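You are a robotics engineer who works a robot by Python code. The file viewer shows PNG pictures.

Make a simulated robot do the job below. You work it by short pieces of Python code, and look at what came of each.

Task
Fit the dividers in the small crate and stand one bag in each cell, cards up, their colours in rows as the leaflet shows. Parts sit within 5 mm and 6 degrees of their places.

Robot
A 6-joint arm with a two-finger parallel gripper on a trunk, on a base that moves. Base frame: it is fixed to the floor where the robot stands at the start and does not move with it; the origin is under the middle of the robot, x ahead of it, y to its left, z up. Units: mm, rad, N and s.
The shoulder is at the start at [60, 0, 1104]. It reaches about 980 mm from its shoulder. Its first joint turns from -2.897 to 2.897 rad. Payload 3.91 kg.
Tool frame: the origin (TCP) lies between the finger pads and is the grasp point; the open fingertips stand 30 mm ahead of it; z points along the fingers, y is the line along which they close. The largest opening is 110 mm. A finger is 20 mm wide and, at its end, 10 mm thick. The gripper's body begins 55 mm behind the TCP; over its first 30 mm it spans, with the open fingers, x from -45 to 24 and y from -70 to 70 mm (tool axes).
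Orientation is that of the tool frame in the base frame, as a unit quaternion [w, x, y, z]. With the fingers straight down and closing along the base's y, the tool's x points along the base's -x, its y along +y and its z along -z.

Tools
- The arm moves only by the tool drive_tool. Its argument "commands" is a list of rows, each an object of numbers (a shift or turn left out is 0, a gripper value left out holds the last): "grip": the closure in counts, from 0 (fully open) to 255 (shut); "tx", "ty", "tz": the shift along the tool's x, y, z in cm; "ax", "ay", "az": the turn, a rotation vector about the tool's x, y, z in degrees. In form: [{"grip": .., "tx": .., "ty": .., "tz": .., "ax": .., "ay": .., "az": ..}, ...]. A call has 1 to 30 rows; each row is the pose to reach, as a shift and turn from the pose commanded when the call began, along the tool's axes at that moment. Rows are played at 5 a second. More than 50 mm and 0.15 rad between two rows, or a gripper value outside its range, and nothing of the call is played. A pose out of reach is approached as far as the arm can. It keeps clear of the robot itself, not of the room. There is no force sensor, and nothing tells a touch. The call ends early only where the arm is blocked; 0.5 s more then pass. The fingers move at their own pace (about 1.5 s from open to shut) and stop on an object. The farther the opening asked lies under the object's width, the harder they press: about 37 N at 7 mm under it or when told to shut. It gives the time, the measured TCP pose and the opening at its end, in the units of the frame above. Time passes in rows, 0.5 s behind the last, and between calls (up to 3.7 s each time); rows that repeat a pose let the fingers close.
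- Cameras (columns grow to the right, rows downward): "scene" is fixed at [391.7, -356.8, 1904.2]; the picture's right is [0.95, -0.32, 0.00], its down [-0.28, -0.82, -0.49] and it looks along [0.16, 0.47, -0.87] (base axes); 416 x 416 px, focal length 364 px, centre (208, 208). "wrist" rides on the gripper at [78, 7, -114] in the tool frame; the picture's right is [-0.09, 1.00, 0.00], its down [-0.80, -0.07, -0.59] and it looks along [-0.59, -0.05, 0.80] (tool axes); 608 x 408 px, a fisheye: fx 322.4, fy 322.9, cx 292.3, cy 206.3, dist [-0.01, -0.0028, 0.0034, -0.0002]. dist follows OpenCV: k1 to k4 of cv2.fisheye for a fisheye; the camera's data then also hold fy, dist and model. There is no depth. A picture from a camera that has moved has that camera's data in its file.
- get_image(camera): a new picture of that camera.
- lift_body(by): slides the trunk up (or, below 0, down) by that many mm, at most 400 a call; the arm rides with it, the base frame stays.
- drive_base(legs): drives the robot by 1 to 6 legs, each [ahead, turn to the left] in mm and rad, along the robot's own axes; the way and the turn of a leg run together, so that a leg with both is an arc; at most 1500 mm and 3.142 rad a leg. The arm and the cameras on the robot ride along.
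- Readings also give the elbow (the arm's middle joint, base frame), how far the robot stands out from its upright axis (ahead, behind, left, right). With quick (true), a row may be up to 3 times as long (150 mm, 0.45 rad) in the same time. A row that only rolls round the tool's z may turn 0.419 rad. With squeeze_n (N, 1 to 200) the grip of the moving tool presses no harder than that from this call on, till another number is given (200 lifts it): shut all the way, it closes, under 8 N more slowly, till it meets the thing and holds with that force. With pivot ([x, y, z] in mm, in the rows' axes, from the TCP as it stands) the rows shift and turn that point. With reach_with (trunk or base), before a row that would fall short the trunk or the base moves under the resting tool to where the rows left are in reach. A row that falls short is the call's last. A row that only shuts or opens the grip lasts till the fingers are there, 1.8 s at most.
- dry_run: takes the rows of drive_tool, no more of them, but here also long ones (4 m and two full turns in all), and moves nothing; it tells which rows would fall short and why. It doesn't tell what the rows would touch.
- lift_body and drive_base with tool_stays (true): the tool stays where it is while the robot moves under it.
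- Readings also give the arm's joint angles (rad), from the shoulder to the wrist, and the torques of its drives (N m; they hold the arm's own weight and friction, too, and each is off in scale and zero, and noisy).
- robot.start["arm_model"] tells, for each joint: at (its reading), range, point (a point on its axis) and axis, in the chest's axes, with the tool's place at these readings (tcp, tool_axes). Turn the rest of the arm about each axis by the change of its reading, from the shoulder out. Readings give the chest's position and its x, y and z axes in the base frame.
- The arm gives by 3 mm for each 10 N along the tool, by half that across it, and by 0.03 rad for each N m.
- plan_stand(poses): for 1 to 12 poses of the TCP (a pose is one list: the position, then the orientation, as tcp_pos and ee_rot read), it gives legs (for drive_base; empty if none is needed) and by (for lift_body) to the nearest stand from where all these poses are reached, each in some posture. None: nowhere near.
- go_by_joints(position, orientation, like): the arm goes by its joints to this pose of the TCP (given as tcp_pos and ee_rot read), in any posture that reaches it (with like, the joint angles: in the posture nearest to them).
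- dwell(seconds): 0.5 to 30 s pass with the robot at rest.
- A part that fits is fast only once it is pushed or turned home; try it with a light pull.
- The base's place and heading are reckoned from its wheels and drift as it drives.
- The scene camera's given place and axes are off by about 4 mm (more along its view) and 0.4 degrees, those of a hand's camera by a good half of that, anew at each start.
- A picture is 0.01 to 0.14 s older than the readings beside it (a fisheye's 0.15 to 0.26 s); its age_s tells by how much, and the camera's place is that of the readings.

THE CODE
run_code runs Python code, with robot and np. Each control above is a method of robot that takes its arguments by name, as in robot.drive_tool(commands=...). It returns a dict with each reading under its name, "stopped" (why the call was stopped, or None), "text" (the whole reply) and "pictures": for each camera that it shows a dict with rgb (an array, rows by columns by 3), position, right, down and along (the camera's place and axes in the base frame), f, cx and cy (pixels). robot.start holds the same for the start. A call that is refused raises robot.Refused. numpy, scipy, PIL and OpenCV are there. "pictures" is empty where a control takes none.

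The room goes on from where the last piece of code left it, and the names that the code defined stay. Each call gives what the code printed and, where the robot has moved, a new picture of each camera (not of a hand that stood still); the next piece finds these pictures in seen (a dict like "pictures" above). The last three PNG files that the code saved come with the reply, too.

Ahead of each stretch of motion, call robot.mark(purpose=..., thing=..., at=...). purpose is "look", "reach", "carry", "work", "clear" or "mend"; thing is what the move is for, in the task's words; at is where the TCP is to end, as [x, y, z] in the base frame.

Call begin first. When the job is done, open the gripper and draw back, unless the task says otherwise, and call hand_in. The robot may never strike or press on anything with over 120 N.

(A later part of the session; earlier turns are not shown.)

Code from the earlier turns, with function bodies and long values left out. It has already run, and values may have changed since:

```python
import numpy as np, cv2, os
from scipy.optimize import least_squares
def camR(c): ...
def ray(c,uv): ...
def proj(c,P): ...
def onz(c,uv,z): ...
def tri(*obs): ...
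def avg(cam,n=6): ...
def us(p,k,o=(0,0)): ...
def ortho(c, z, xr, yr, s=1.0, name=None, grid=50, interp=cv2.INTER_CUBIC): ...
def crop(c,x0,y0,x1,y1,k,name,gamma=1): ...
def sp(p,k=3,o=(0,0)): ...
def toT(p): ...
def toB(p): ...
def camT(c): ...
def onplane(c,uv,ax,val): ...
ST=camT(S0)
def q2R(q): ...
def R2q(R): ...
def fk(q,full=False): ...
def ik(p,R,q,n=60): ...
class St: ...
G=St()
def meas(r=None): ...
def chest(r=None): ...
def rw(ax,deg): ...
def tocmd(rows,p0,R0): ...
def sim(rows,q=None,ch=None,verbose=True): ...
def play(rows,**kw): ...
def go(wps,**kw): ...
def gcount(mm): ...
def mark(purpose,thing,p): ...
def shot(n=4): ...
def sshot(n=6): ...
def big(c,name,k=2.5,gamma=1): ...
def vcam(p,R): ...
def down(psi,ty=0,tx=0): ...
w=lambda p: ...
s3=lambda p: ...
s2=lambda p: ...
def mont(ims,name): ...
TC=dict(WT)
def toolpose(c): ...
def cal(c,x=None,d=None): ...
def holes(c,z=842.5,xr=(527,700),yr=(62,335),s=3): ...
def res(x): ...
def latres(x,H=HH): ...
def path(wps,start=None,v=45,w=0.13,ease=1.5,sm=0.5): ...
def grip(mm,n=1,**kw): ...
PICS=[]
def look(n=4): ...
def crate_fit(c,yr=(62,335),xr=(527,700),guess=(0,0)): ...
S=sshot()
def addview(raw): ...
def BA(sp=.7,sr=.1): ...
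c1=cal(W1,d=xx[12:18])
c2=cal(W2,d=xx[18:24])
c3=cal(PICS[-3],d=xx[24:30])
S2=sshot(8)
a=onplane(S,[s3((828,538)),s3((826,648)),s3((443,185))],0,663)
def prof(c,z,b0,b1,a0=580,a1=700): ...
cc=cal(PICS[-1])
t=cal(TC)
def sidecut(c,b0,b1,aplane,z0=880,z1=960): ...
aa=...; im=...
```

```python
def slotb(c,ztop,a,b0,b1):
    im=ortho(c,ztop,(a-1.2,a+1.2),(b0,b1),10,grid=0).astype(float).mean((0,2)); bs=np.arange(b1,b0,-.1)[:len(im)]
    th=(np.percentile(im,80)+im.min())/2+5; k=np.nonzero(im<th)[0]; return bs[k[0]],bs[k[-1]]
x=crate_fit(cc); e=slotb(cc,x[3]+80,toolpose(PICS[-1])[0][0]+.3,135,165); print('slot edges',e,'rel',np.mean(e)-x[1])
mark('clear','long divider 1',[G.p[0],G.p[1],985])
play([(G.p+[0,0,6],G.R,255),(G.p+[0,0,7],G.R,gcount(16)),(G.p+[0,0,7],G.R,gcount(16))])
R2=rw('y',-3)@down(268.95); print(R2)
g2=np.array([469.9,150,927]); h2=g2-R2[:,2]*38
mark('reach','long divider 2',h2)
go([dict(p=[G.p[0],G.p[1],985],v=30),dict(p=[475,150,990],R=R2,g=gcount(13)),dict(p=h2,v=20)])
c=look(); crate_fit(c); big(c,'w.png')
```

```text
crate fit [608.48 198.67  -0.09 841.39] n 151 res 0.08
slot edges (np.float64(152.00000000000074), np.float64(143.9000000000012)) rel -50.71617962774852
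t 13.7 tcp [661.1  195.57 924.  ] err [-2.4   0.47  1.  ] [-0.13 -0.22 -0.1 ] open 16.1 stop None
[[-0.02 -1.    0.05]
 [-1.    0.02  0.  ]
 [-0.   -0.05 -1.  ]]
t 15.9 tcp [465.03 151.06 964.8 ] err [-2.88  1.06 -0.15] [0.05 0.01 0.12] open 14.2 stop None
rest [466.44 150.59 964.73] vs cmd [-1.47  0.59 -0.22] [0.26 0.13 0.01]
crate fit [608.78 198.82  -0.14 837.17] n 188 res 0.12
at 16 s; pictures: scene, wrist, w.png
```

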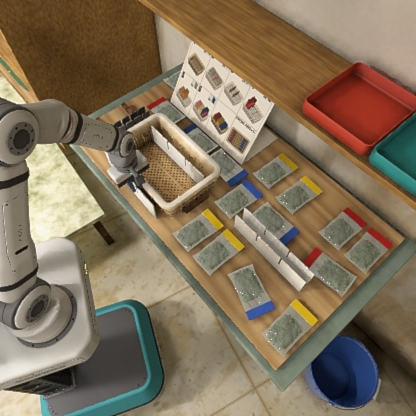

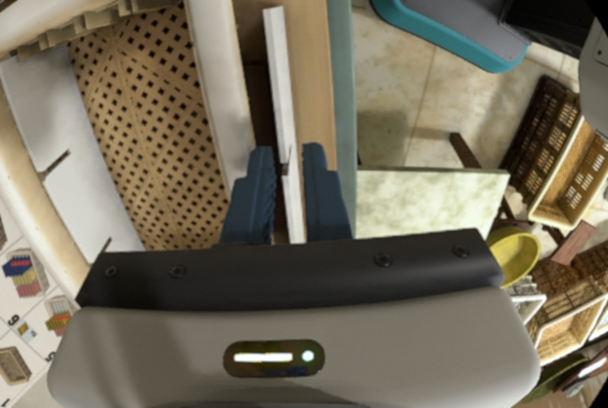

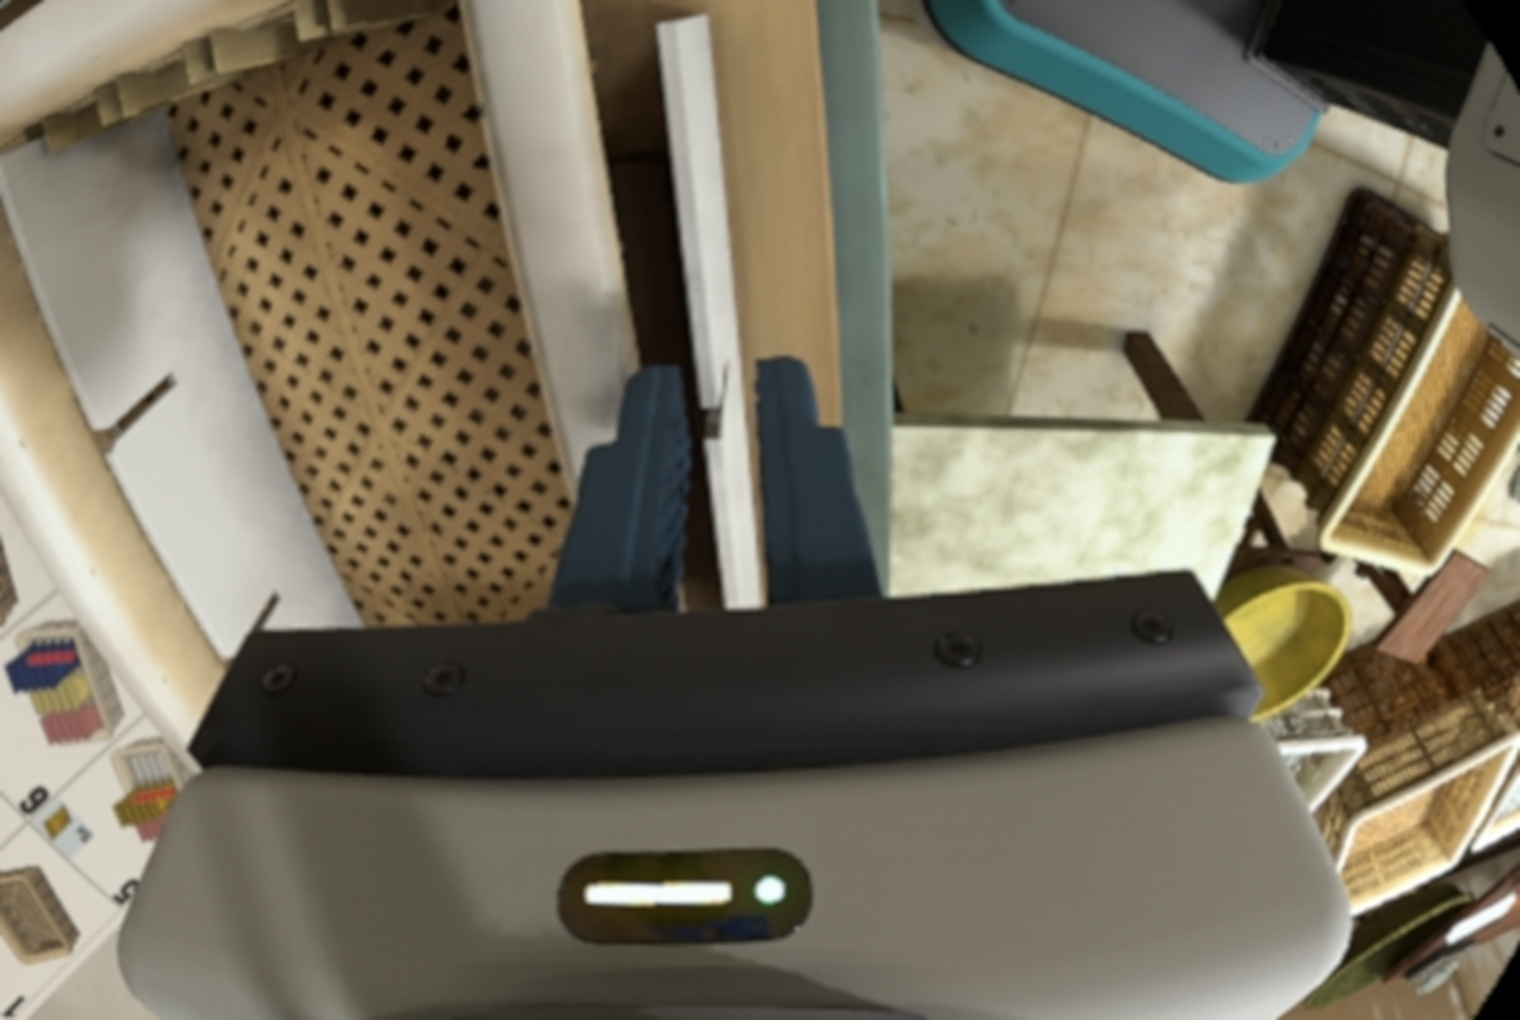

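```python
def tcam(raw):
    t=cal(TC); t['rgb']=raw['rgb']; return t
def yprof(t,z,x0,x1,y0=-25,y1=15):
    im=ortho(t,z,(x0,x1),(y0,y1),4,grid=0).astype(float).mean(0); return np.arange(y1,y0,-.25),im
t=tcam(PICS[-1])
for z,x0,x1 in [(55,50,60),(55,10,20),(55,-45,-35),(44,20,30),(27,9,11)]:
    yy,v=yprof(t,z,x0,x1,-22,10); print(z,x0,[(a_,int(b_)) for a_,b_ in zip(yy[::3].tolist(),v[::3,0])])
ortho(t,55,(-60,90),(-40,30),7,'o1.png',grid=10)
```

```text
55 50 [(10.0, 145), (9.25, 144), (8.5, 145), (7.75, 145), (7.0, 141), (6.25, 135), (5.5, 132), (4.75, 132), (4.0, 163), (3.25, 194), (2.5, 201), (1.75, 202), (1.0, 204), (0.25, 205), (-0.5, 204), (-1.25, 204), (-2.0, 198), (-2.75, 180), (-3.5, 173), (-4.25, 174), (-5.0, 173), (-5.75, 141), (-6.5, 68), (-7.25, 25), (-8.0, 28), (-8.75, 29), (-9.5, 29), (-10.25, 30), (-11.0, 30), (-11.75, 31), (-12.5, 32), (-13.25, 32), (-14.0, 32), (-14.75, 33), (-15.5, 34), (-16.25, 35), (-17.0, 35), (-17.75, 36), (-18.5, 37), (-19.25, 37), (-20.0, 80), (-20.75, 154), (-21.5, 186)]
55 10 [(10.0, 157), (9.25, 155), (8.5, 153), (7.75, 149), (7.0, 142), (6.25, 137), (5.5, 136), (4.75, 137), (4.0, 161), (3.25, 193), (2.5, 204), (1.75, 206), (1.0, 206), (0.25, 208), (-0.5, 212), (-1.25, 214), (-2.0, 207), (-2.75, 186), (-3.5, 172), (-4.25, 173), (-5.0, 173), (-5.75, 143), (-6.5, 76), (-7.25, 20), (-8.0, 12), (-8.75, 16), (-9.5, 20), (-10.25, 20), (-11.0, 21), (-11.75, 21), (-12.5, 22), (-13.25, 23), (-14.0, 24), (-14.75, 26), (-15.5, 28), (-16.25, 29), (-17.0, 31), (-17.75, 31), (-18.5, 30), (-19.25, 55), (-20.0, 104), (-20.75, 133), (-21.5, 140)]
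55 -45 [(10.0, 40), (9.25, 41), (8.5, 41), (7.75, 39), (7.0, 42), (6.25, 70), (5.5, 104), (4.75, 124), (4.0, 156), (3.25, 200), (2.5, 219), (1.75, 219), (1.0, 216), (0.25, 216), (-0.5, 218), (-1.25, 220), (-2.0, 219), (-2.75, 210), (-3.5, 200), (-4.25, 198), (-5.0, 198), (-5.75, 176), (-6.5, 117), (-7.25, 49), (-8.0, 20), (-8.75, 22), (-9.5, 24), (-10.25, 24), (-11.0, 24), (-11.75, 24), (-12.5, 27), (-13.25, 32), (-14.0, 34), (-14.75, 35), (-15.5, 36), (-16.25, 37), (-17.0, 39), (-17.75, 41), (-18.5, 42), (-19.25, 41), (-20.0, 41), (-20.75, 40), (-21.5, 39)]
44 20 [(10.0, 156), (9.25, 155), (8.5, 152), (7.75, 147), (7.0, 139), (6.25, 135), (5.5, 134), (4.75, 139), (4.0, 176), (3.25, 201), (2.5, 205), (1.75, 206), (1.0, 209), (0.25, 212), (-0.5, 214), (-1.25, 208), (-2.0, 187), (-2.75, 172), (-3.5, 172), (-4.25, 171), (-5.0, 133), (-5.75, 55), (-6.5, 13), (-7.25, 15), (-8.0, 18), (-8.75, 21), (-9.5, 22), (-10.25, 22), (-11.0, 22), (-11.75, 23), (-12.5, 25), (-13.25, 27), (-14.0, 29), (-14.75, 30), (-15.5, 31), (-16.25, 31), (-17.0, 33), (-17.75, 81), (-18.5, 148), (-19.25, 174), (-20.0, 176), (-20.75, 177), (-21.5, 180)]
27 9 [(10.0, 43), (9.25, 42), (8.5, 47), (7.75, 79), (7.0, 132), (6.25, 143), (5.5, 137), (4.75, 161), (4.0, 204), (3.25, 210), (2.5, 199), (1.75, 169), (1.0, 187), (0.25, 211), (-0.5, 200), (-1.25, 172), (-2.0, 161), (-2.75, 163), (-3.5, 136), (-4.25, 57), (-5.0, 16), (-5.75, 14), (-6.5, 17), (-7.25, 32), (-8.0, 44), (-8.75, 42), (-9.5, 40), (-10.25, 38), (-11.0, 41), (-11.75, 47), (-12.5, 43), (-13.25, 38), (-14.0, 38), (-14.75, 39), (-15.5, 42), (-16.25, 51), (-17.0, 66), (-17.75, 83), (-18.5, 96), (-19.25, 110), (-20.0, 120), (-20.75, 122), (-21.5, 123)]
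at 16 s; pictures: o1.png
```

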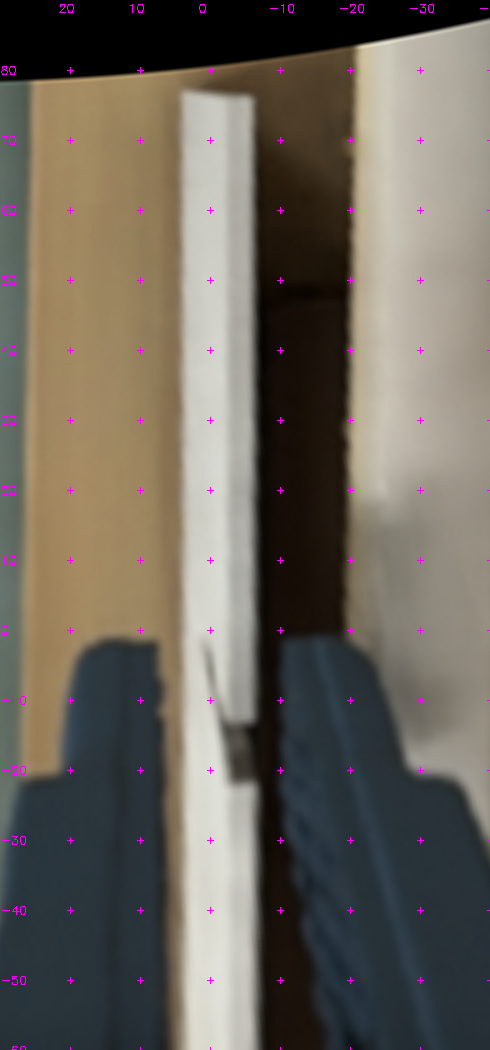

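```python
mark('reach','long divider 2',g2)
go([dict(p=g2+[-0.2,0,0],v=10)])
c=look(); print(G.r['joint torques'])
t=tcam(PICS[-1]); ortho(t,17,(-60,90),(-40,30),7,'o1.png',grid=10)
```

```text
t 17.1 tcp [469.13 149.19 931.4 ] err [-0.57 -0.81  4.4 ] [ 0.21 -0.43 -0.03] open 14.2 stop None
rest [469.92 150.15 933.09] vs cmd [0.22 0.15 6.09] [ 0.29 -0.31  0.  ]
[-0.03, -11.12, -1.4, -1.74, -0.1, 0.16, -0.04]
at 17 s; pictures: scene, wrist, o1.png
```

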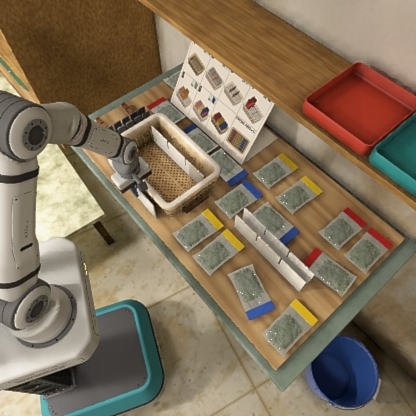

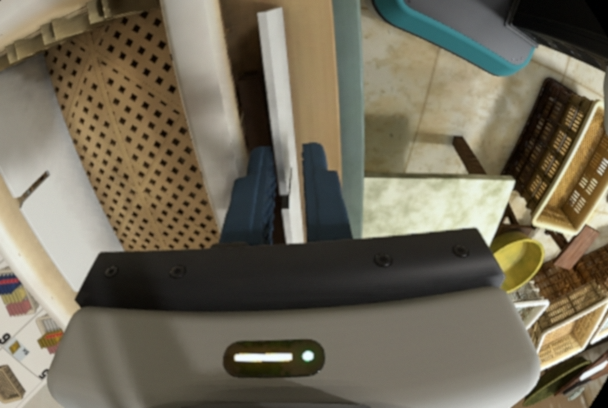

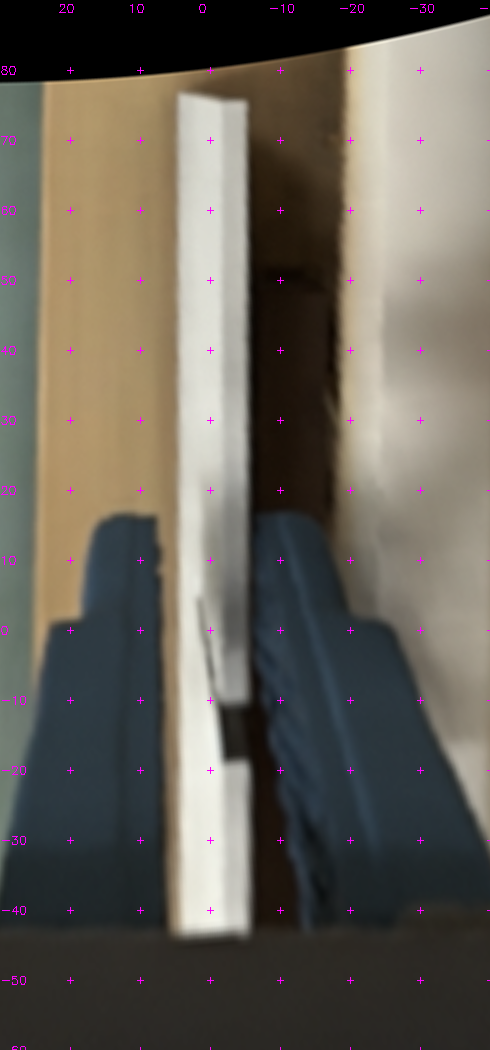

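```python
p=G.p.copy()
play([(p+[0,0,6],G.R,gcount(14)),(p+[0,0,6],G.R,gcount(7)),(p+[0,0,6],G.R,gcount(7)),(p+[0,0,6],G.R,gcount(7)),(p+[-.3,0,1],G.R,gcount(7)),(p+[-.5,0,-4],G.R,gcount(7))])
print(G.r['joint torques'])
grip(0)
c=look(); print(G.r['joint torques'])
t=tcam(PICS[-1]); ortho(t,13,(-60,90),(-40,30),7,'o1.png',grid=10)
```

```text
t 18.9 tcp [469.02 149.45 931.  ] err [-0.18 -0.55  8.  ] [ 0.18 -1.01 -0.03] open 7.9 stop None
[-1.09, -7.73, -1.61, 0.36, 0.1, 0.31, 0.01]
t 19.7 tcp [468.41 151.42 931.3 ] err [-0.79  1.42  8.3 ] [ 0.02 -0.97 -0.04] open 3.0 stop None
rest [470.71 149.4  930.91] vs cmd [ 1.51 -0.6   7.91] [ 0.13 -0.83 -0.03]
[-1.0, -8.24, -1.54, -0.31, 0.22, 0.4, -0.08]
at 20 s; pictures: scene, wrist, o1.png
```

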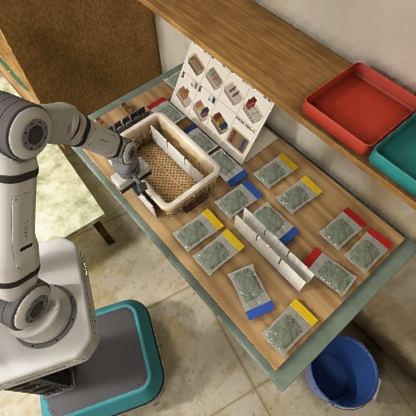

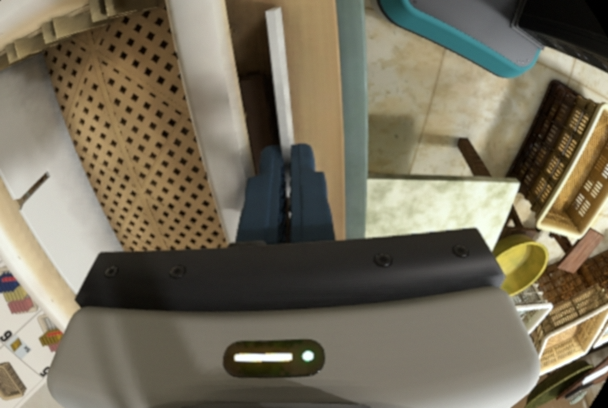

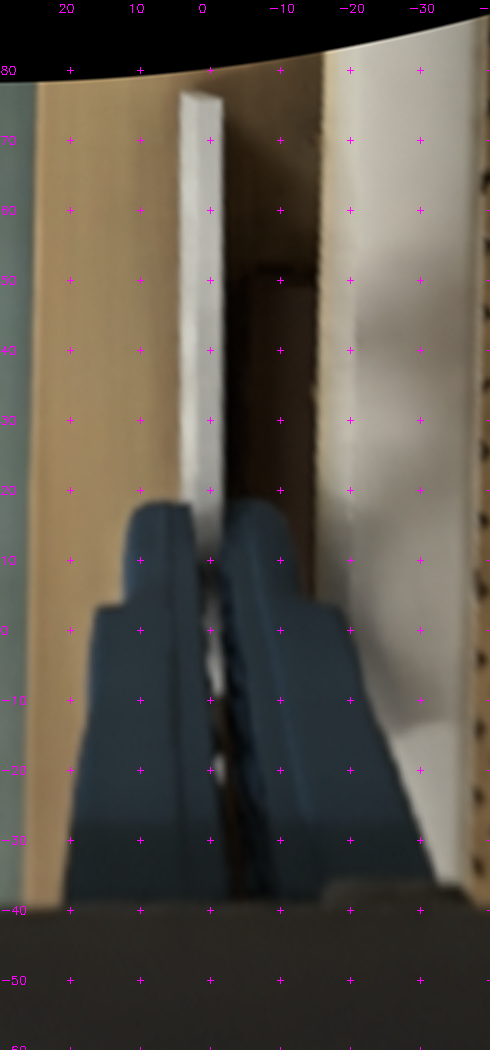

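```python
KA,KB=609.2,198.3; SL=np.array([-1.5,-.5,.5,1.5])*36.3
p=[KA+SL[2],KB-68,1012]
mark('carry','long divider 2',p)
go([dict(p=[468,150,945],v=15),dict(p=[465,150,1050],v=30),dict(p=[p[0],p[1],1052],R=down(270),v=35),dict(p=p,v=22)])
c=look(); x=crate_fit(c); big(c,'w.png'); S=sshot(); crop(S,85,85,235,235,7,'c3.png',0.8)
t=tcam(PICS[-1]); ortho(t,21,(-60,90),(-40,30),7,'o1.png',grid=10)
```

```text
t 22.7 tcp [ 626.27  131.11 1011.9 ] err [-1.08  0.81 -0.1 ] [0.09 0.06 0.06] open 3.0 stop None
rest [ 628.    130.21 1011.45] vs cmd [ 0.65 -0.09 -0.55] [ 0.11 -0.04  0.05]
crate fit [608.86 196.23  -0.59 836.39] n 165 res 0.09
at 23 s; pictures: scene, wrist, w.png, c3.png, o1.png
```

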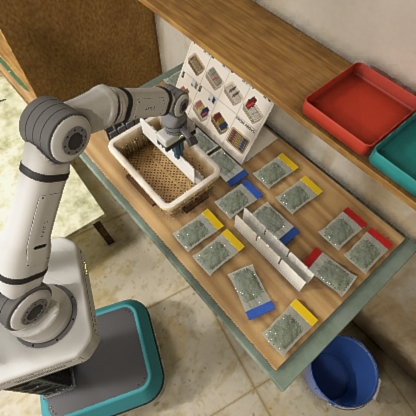

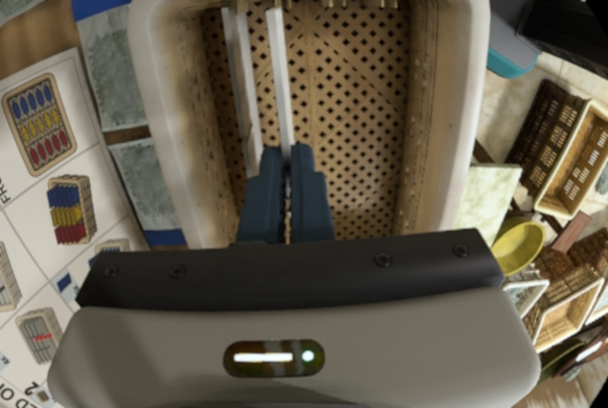

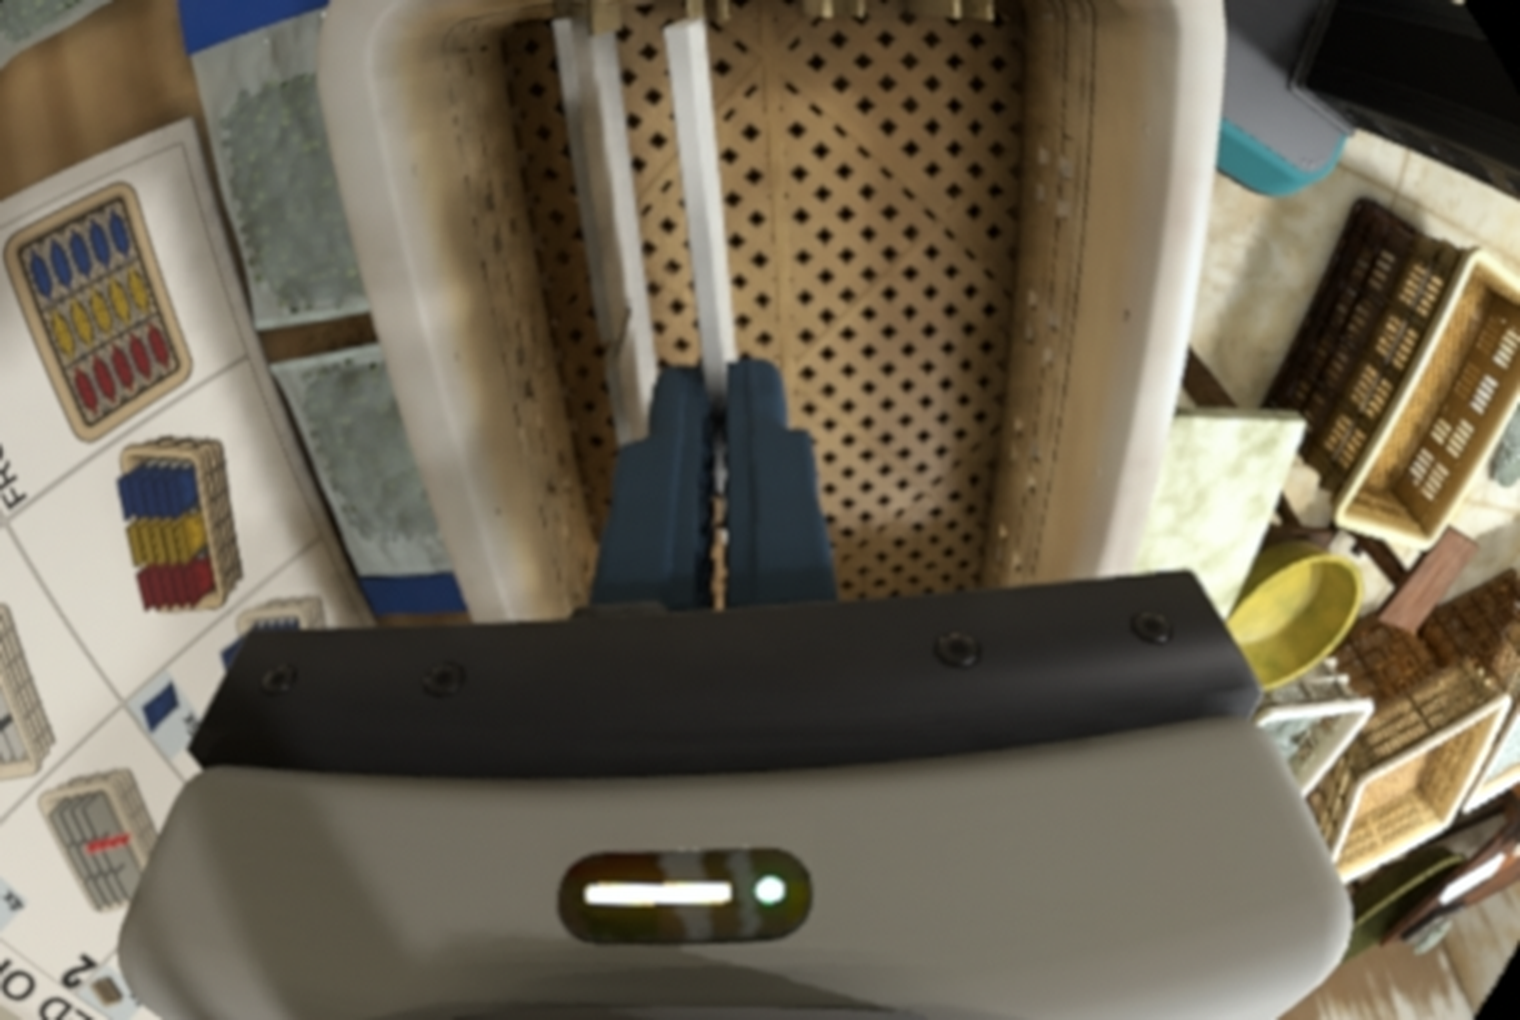

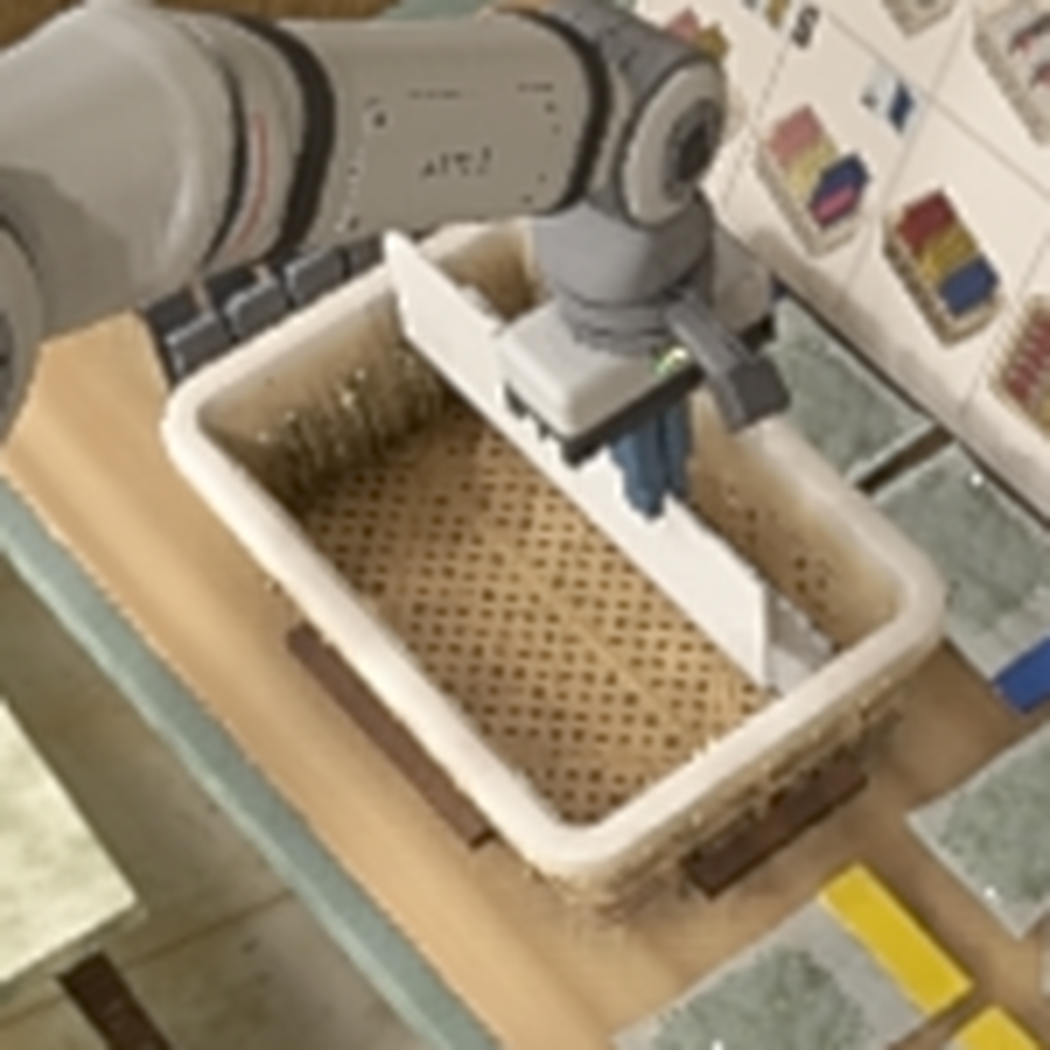

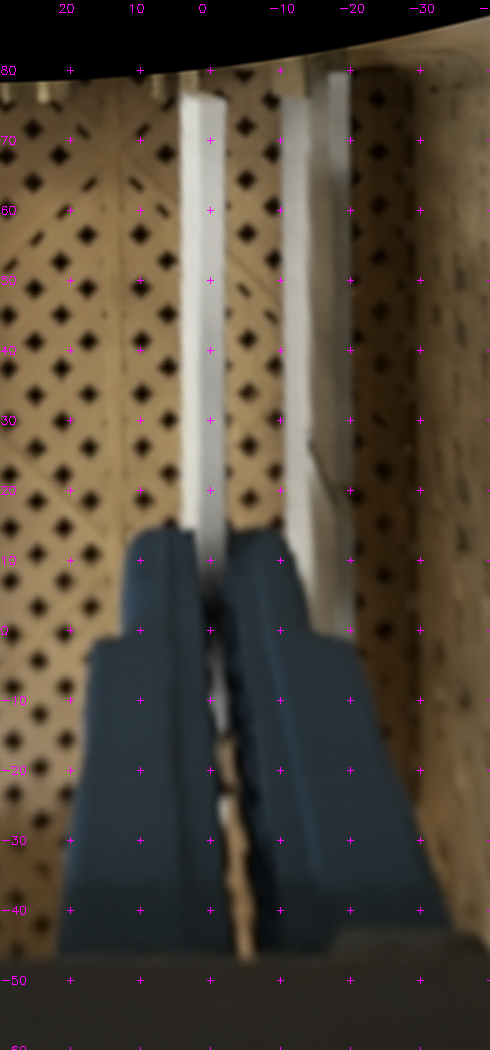

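```python
p=G.p+[-2,-3.7,0]; R=rw('z',-0.62)@G.R
mark('carry','long divider 2',[p[0],p[1],940])
go([dict(p=[p[0],p[1],1007],R=R,v=6),dict(p=[p[0],p[1],985],v=10),dict(p=[p[0],p[1],950],v=18),dict(p=[p[0],p[1],939],v=6)])
c=look(); x=crate_fit(c); print(G.r['joint torques']); S=sshot(); crop(S,85,85,235,235,7,'c3.png',0.8)
t=tcam(PICS[-1]); ortho(t,21,(-60,90),(-60,30),7,'o1.png',grid=10)
```

```text
t 24.9 tcp [623.09 127.76 942.  ] err [-2.26  1.16  3.  ] [ 0.19 -0.29  0.17] open 3.0 stop None
rest [624.2  127.14 942.23] vs cmd [-1.15  0.54  3.23] [ 0.08 -0.14  0.13]
crate fit [606.71 197.82  -0.64 840.13] n 99 res 0.08
[-0.08, -19.87, -1.5, -3.89, -0.05, -0.04, -0.07]
at 25 s; pictures: scene, wrist, c3.png, o1.png
```

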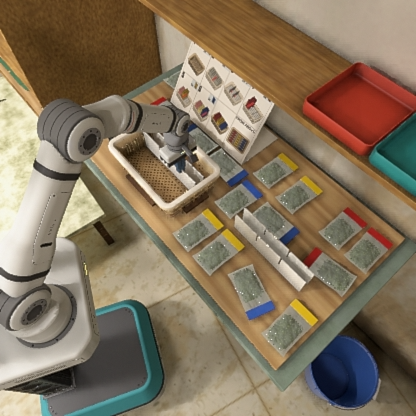

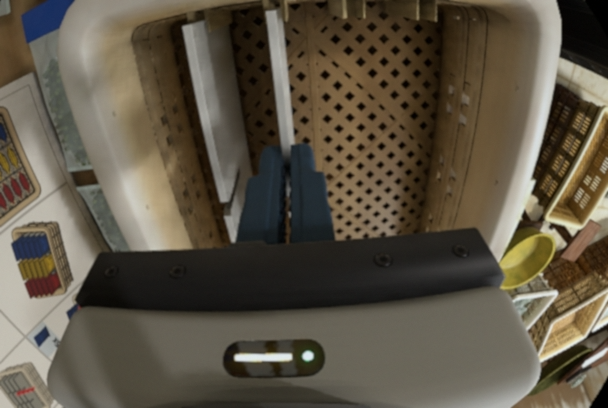

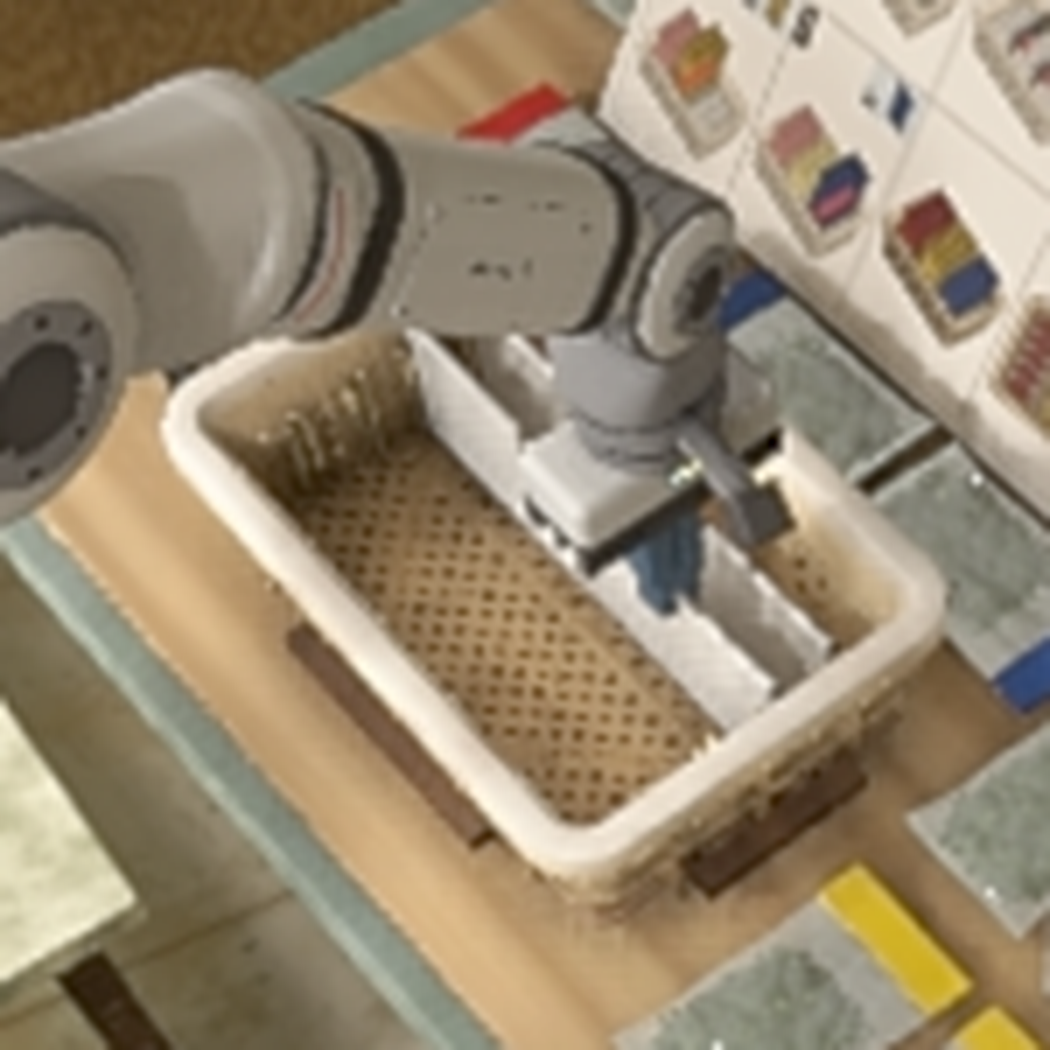

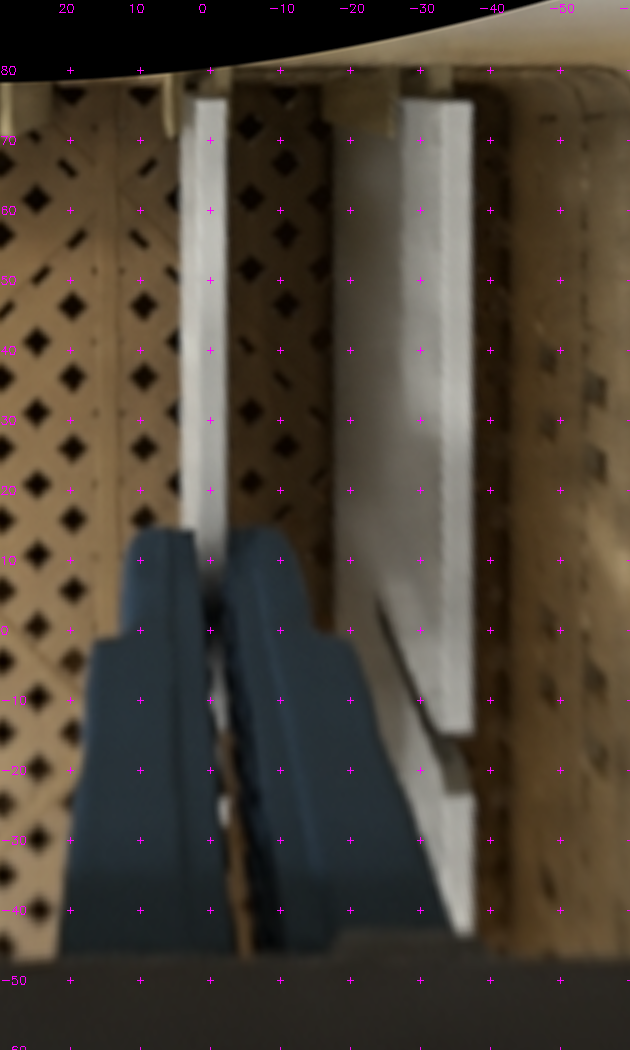

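```python
SP=[((444.5,220.3,910),s3((245,685))),((444.5,124,910),s3((362,816))),((444.5,24.5,910),s3((495,958))),((444.5,-70.5,910),s3((627,1105))),
((478.2,363.5,910),s2((137,143))),((475,168.5,910),s2((422,470))),((473,72.5,910),s2((575,638))),
((600,-14,840),sp((607,637))),((623.5,-15.5,840),sp((624,624))),((659.7,-10,840),sp((644,607))),
((663.3,51,920),us((641,608),10,(140,115))),((663.3,343,920),us((113,107),10,(140,115))),((665.3,55,987),s3((828,538))),((665.3,346,987),s3((443,185)))]
def rs(x):
    c=cal(ST,x); return np.concatenate([(proj(c,p)-np.array(u))/.5 for p,u in SP]+[x[:3]/[4,4,6],x[3:]/.4])
o=least_squares(rs,np.zeros(6),loss='soft_l1'); SCAL=o.x; print(SCAL,o.fun[:-6].reshape(-1,2).T*.5)
def scal(c): return cal(c,SCAL)
SC=scal(ST)
D3=onz(SC,[us(p,10,(215,195)) for p in [(212,197),(425,405),(665,640),(908,875)]],910); print(D3)
D4=onz(SC,[us(p,10,(215,195)) for p in [(298,130),(507,335),(748,560),(988,795)]],910); print(D4)
def release(opn=16,up=3):
    p=G.p+[0,0,up]; play([(p,G.R,gcount(opn))]*2)
mark('clear','long divider 2',G.p+[0,0,60])
release()
p=np.r_[D3[:,:2].mean(0),985]
mark('reach','long divider 3',p)
go([dict(p=G.p+[0,0,55],v=30),dict(p=p+[0,0,15],R=down(270),g=gcount(20)),dict(p=p,v=20)])
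c=look(); big(c,'w.png')
ortho(c,910,(620,720),(-340,-120),5,'o1.png',grid=10)
```

```text
[ 0.92  0.79 -3.45  0.15 -0.09  0.3 ] [[ 0.03  0.28 -0.03  0.16 -0.29 -0.12 -0.05  0.09  0.01  0.33 -0.15 -0.2  -0.02  0.  ]
 [-0.83 -0.6  -0.02  0.25 -0.07 -0.32  0.58 -0.17  0.47 -0.97  0.55  0.02  1.08 -0.04]]
[[ 649.36 -120.02  910.  ]
 [ 649.   -214.66  910.  ]
 [ 648.47 -314.53  910.  ]
 [ 648.62 -408.3   910.  ]]
[[ 686.27 -120.17  910.  ]
 [ 684.54 -214.24  910.  ]
 [ 685.34 -313.15  910.  ]
 [ 683.6  -407.46  910.  ]]
t 25.8 tcp [623.35 127.87 941.7 ] err [-2.    1.27 -0.3 ] [ 0.13 -0.19  0.17] open 15.7 stop None
t 29.0 tcp [ 648.71 -263.29  985.1 ] err [-0.16  1.08  0.1 ] [-0.22  0.13  0.21] open 19.8 stop None
rest [ 649.84 -263.66  986.89] vs cmd [0.97 0.71 1.89] [-0.13  0.33  0.08]
at 29 s; pictures: scene, wrist, w.png, o1.png
```

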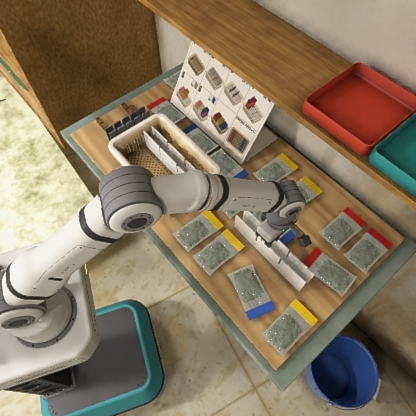

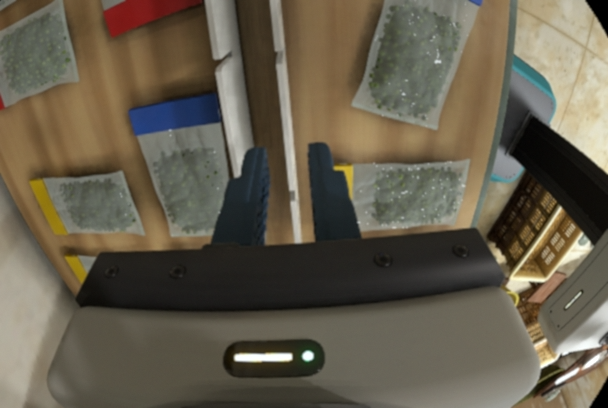

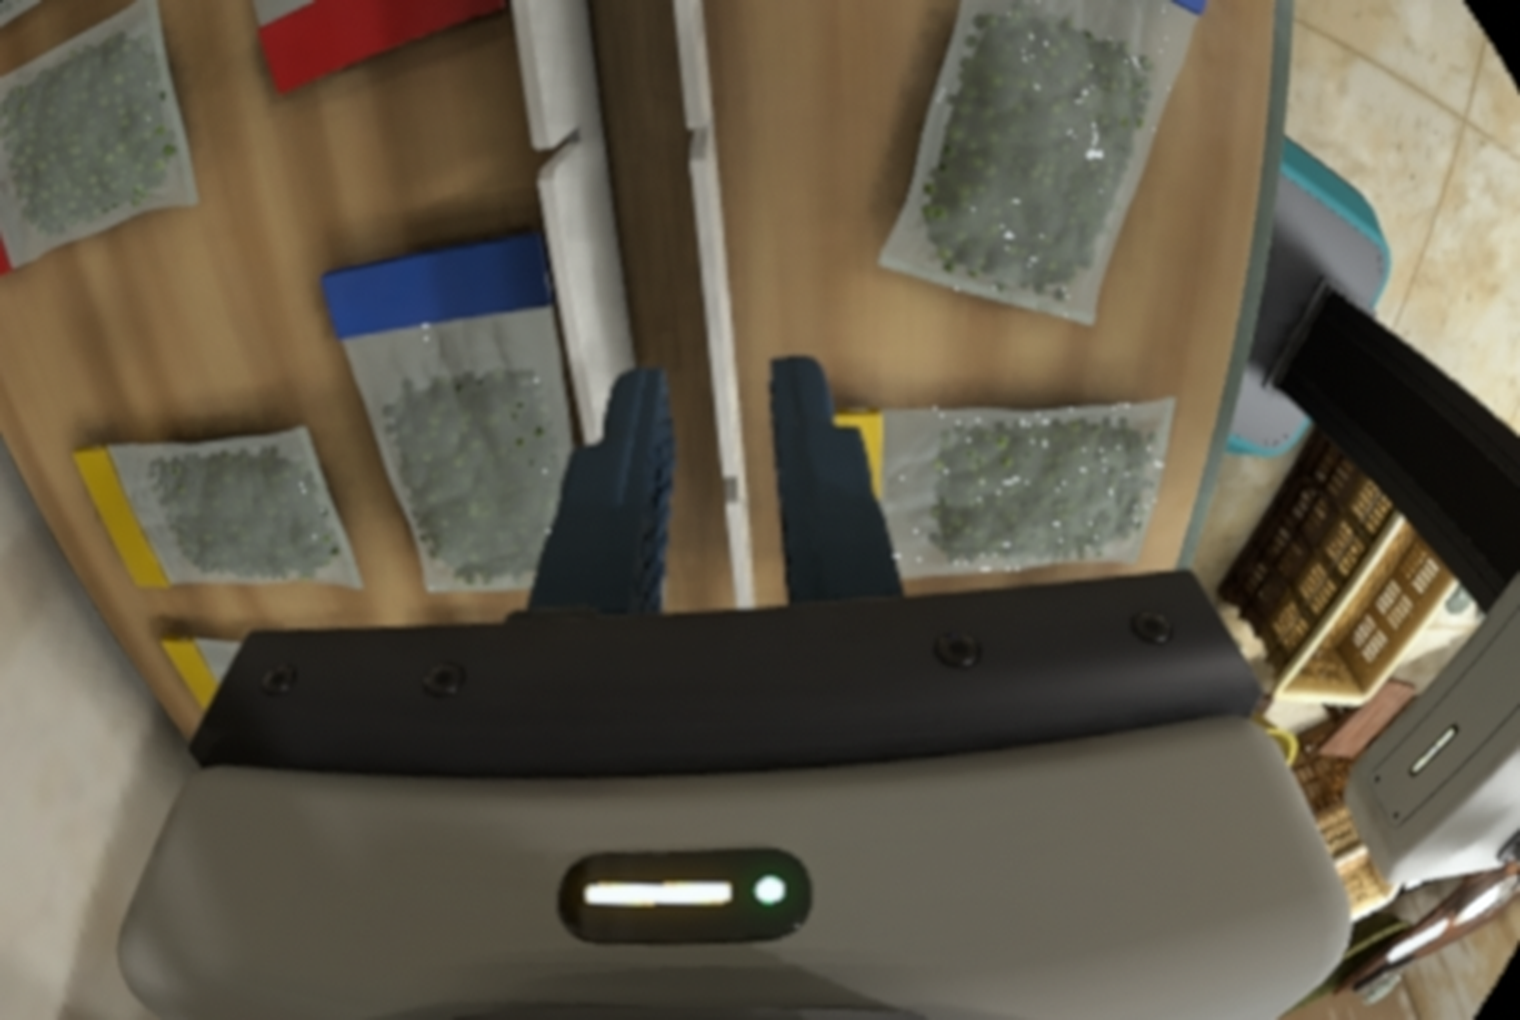

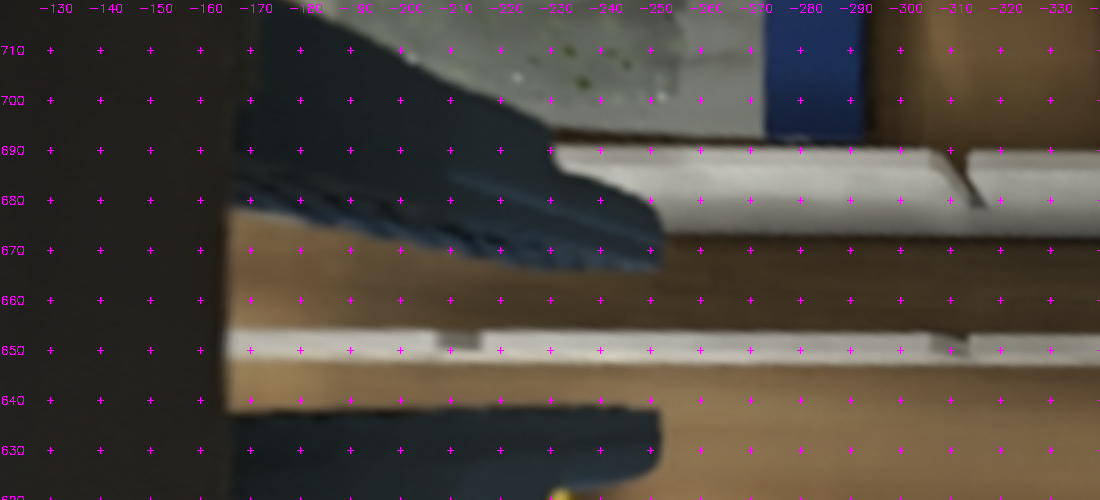

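```python
WD3=c
KA,KB,KY=607.9,196.7,-0.62
def cp(da,db,z): return np.r_[np.array([KA,KB])+rw('z',KY)[:2,:2]@[da,db],z]
p=np.r_[G.p[:2]+[1.8,3.0],914]; G3=p.copy()
mark('reach','long divider 3',p)
go([dict(p=p+[0,0,45],g=gcount(16),v=25),dict(p=p,v=20)])
grip(0)
h=cp(SL[1],0,995)
mark('carry','long divider 3',h)
go([dict(p=p+[0,0,115],v=35),dict(p=h+[0,0,42],R=down(270+KY)),dict(p=h,v=22)])
c=look(); x=crate_fit(c,xr=(527,612),guess=(-1.5,0))
ztop=toolpose(PICS[-1])[0][2]-4
print(slotb(c,ztop,toolpose(PICS[-1])[0][0],135,165))
ortho(c,ztop,(570,630),(110,200),10,'o1.png',grid=5);
```

```text
t 30.5 tcp [ 649.81 -261.36  913.7 ] err [-0.86  0.01 -0.3 ] [-0.22  0.13  0.21] open 15.6 stop None
t 31.2 tcp [ 648.49 -260.62  913.3 ] err [-2.17  0.76 -0.7 ] [-0.22  0.13  0.21] open 3.0 stop None
t 35.0 tcp [588.24 196.7  995.5 ] err [-1.52 -0.2   0.5 ] [0.1  0.06 0.26] open 3.0 stop None
rest [589.25 197.59 994.13] vs cmd [-0.5   0.69 -0.87] [0.05 0.24 0.34]
crate fit [607.67 197.76  -0.59 837.27] n 69 res 0.09
(np.float64(151.90000000000074), np.float64(143.60000000000122))
at 35 s; pictures: scene, wrist, o1.png
```

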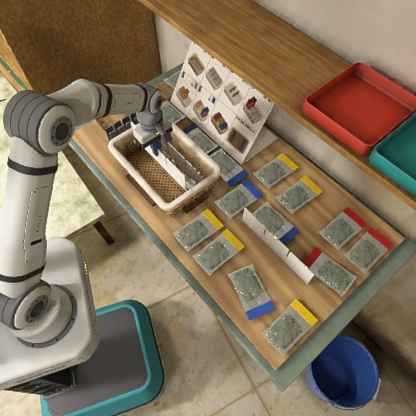

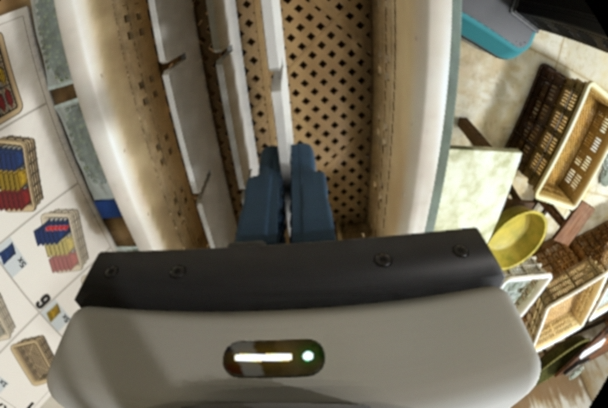

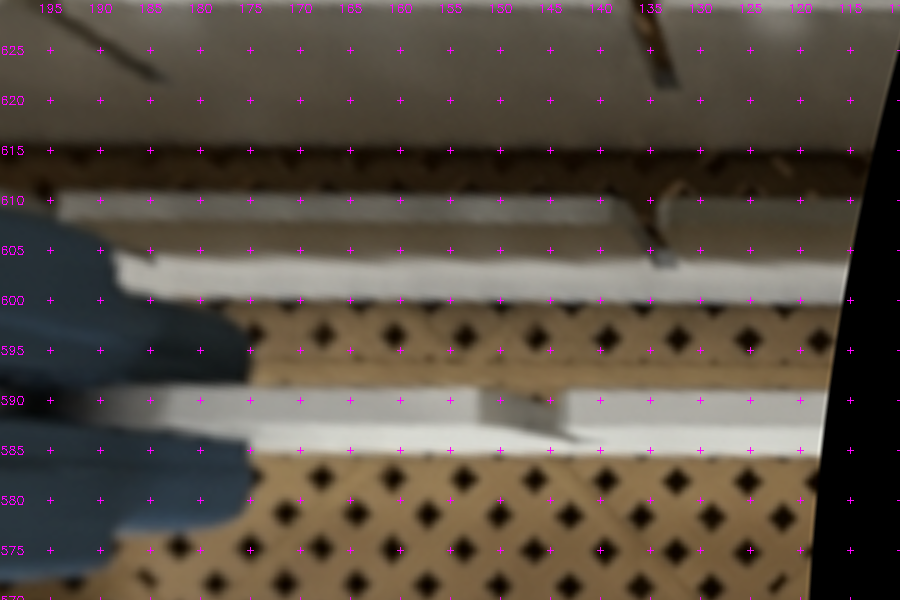

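```python
p=G.p+[0.2,0.2,0]; R=rw('z',-0.25)@G.R
mark('carry','long divider 3',[p[0],p[1],923])
go([dict(p=[p[0],p[1],970],R=R,v=12),dict(p=[p[0],p[1],934],v=20),dict(p=[p[0],p[1],923],v=6)])
c=look(); print(G.r['joint torques']); t=tcam(PICS[-1]); ortho(t,4,(-40,90),(-80,30),7,'o1.png',grid=10)
assert meas()[0][2]<929
mark('clear','long divider 3',G.p+[0,0,60]); release(up=2)
p=np.array([G3[0]+36.3,G3[1],914]); R=down(269.6)
mark('reach','long divider 4',p)
go([dict(p=G.p+[0,0,62],v=30),dict(p=p+[0,0,80],R=R,g=gcount(20)),dict(p=p+[0,0,45],v=20)])
c=look(); t=tcam(PICS[-1]); ortho(t,49,(-70,90),(-30,30),6,'o2.png',grid=10);
```

```text
t 36.8 tcp [589.19 198.79 923.8 ] err [-0.76  1.69  0.8 ] [-0.32  0.06  0.1 ] open 3.0 stop None
rest [589.74 197.09 925.11] vs cmd [-0.21 -0.01  2.11] [-0.19  0.17  0.03]
[-0.92, -23.43, -1.59, -4.35, 0.02, 0.09, 0.05]
t 37.6 tcp [587.68 197.46 924.6 ] err [-2.27  0.36 -0.4 ] [-0.25 -0.03  0.1 ] open 15.9 stop None
t 41.5 tcp [ 685.61 -261.35  957.4 ] err [-1.35  0.02 -1.6 ] [0.  0.  0.2] open 20.0 stop None
rest [ 685.73 -261.48  958.85] vs cmd [-1.24 -0.11 -0.15] [-0.03  0.12  0.21]
at 42 s; pictures: scene, wrist, o1.png, o2.png
```

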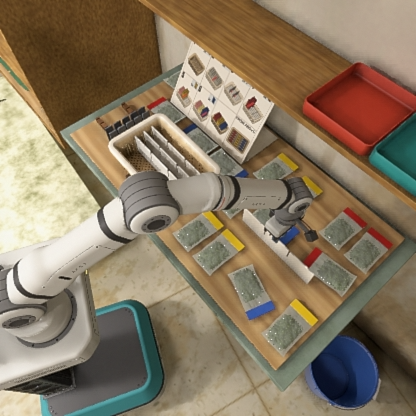

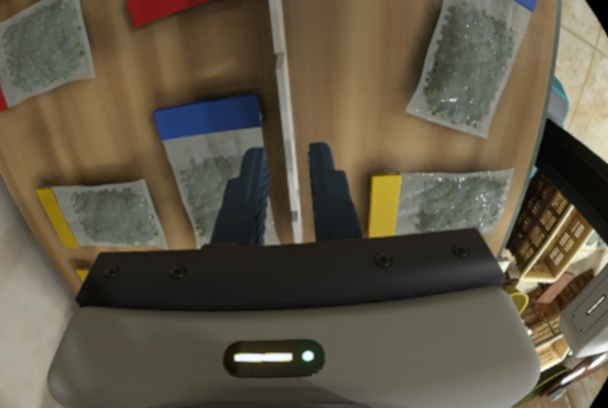

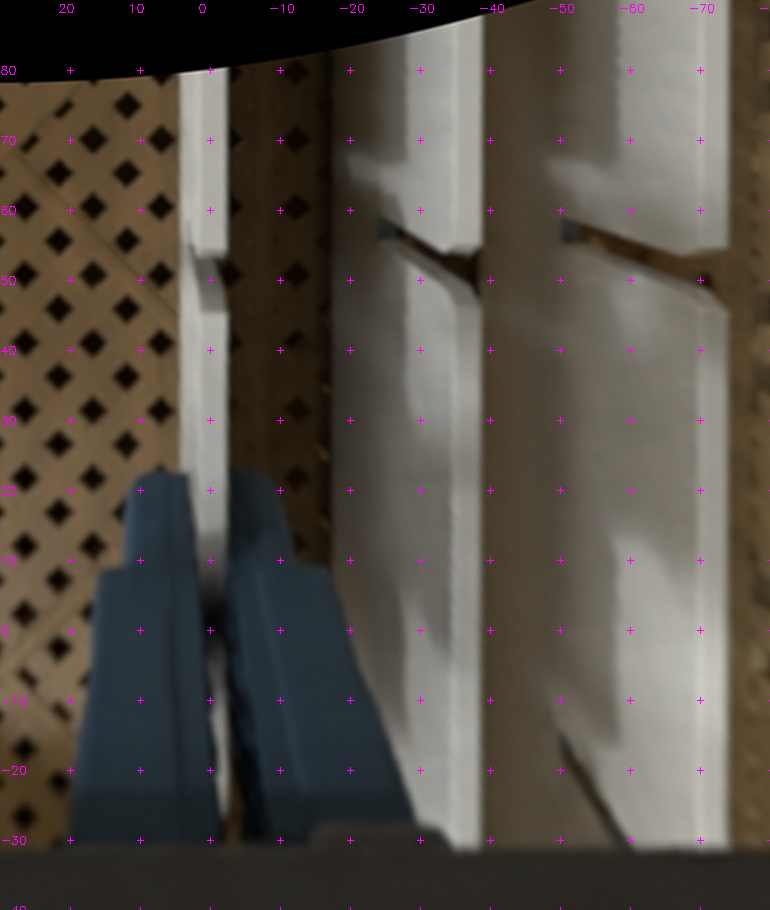

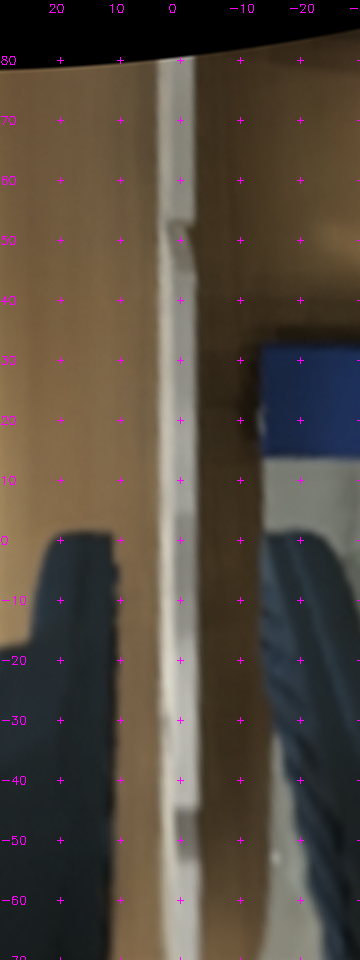

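```python
WD4=c
p=G.p+[0.5,0,-45]
go([dict(p=p,g=gcount(16),v=20)])
grip(0)
h=cp(SL[0],-0.8,995)
mark('carry','long divider 4',h)
go([dict(p=p+[0,0,115],v=35),dict(p=h+[0,0,42],R=down(270+KY-.15)),dict(p=h,v=22)])
c=look(); x=crate_fit(c,xr=(522,585),guess=(-1.5,0))
ztop=toolpose(PICS[-1])[0][2]-4
print(slotb(c,ztop,toolpose(PICS[-1])[0][0],135,165))
mont([ortho(c,ztop,(530,590),(110,200),8,grid=5),ortho(c,917,(530,680),(110,280),4,grid=10)],'o1.png');
```

```text
t 42.7 tcp [ 686.11 -262.52  913.  ] err [-1.36 -1.15 -1.  ] [-0.06  0.1   0.2 ] open 16.0 stop None
t 43.5 tcp [ 686.05 -262.39  913.1 ] err [-1.41 -1.02 -0.9 ] [-0.06  0.1   0.2 ] open 3.1 stop None
t 47.4 tcp [552.51 196.33 994.9 ] err [-0.94 -0.16 -0.1 ] [-0.22  0.13  0.16] open 3.1 stop None
rest [551.86 196.82 995.62] vs cmd [-1.59  0.34  0.62] [-0.17  0.32  0.04]
crate fit [606.55 197.11  -0.73 839.05] n 27 res 0.1
(np.float64(151.80000000000075), np.float64(143.40000000000123))
at 47 s; pictures: scene, wrist, o1.png
```

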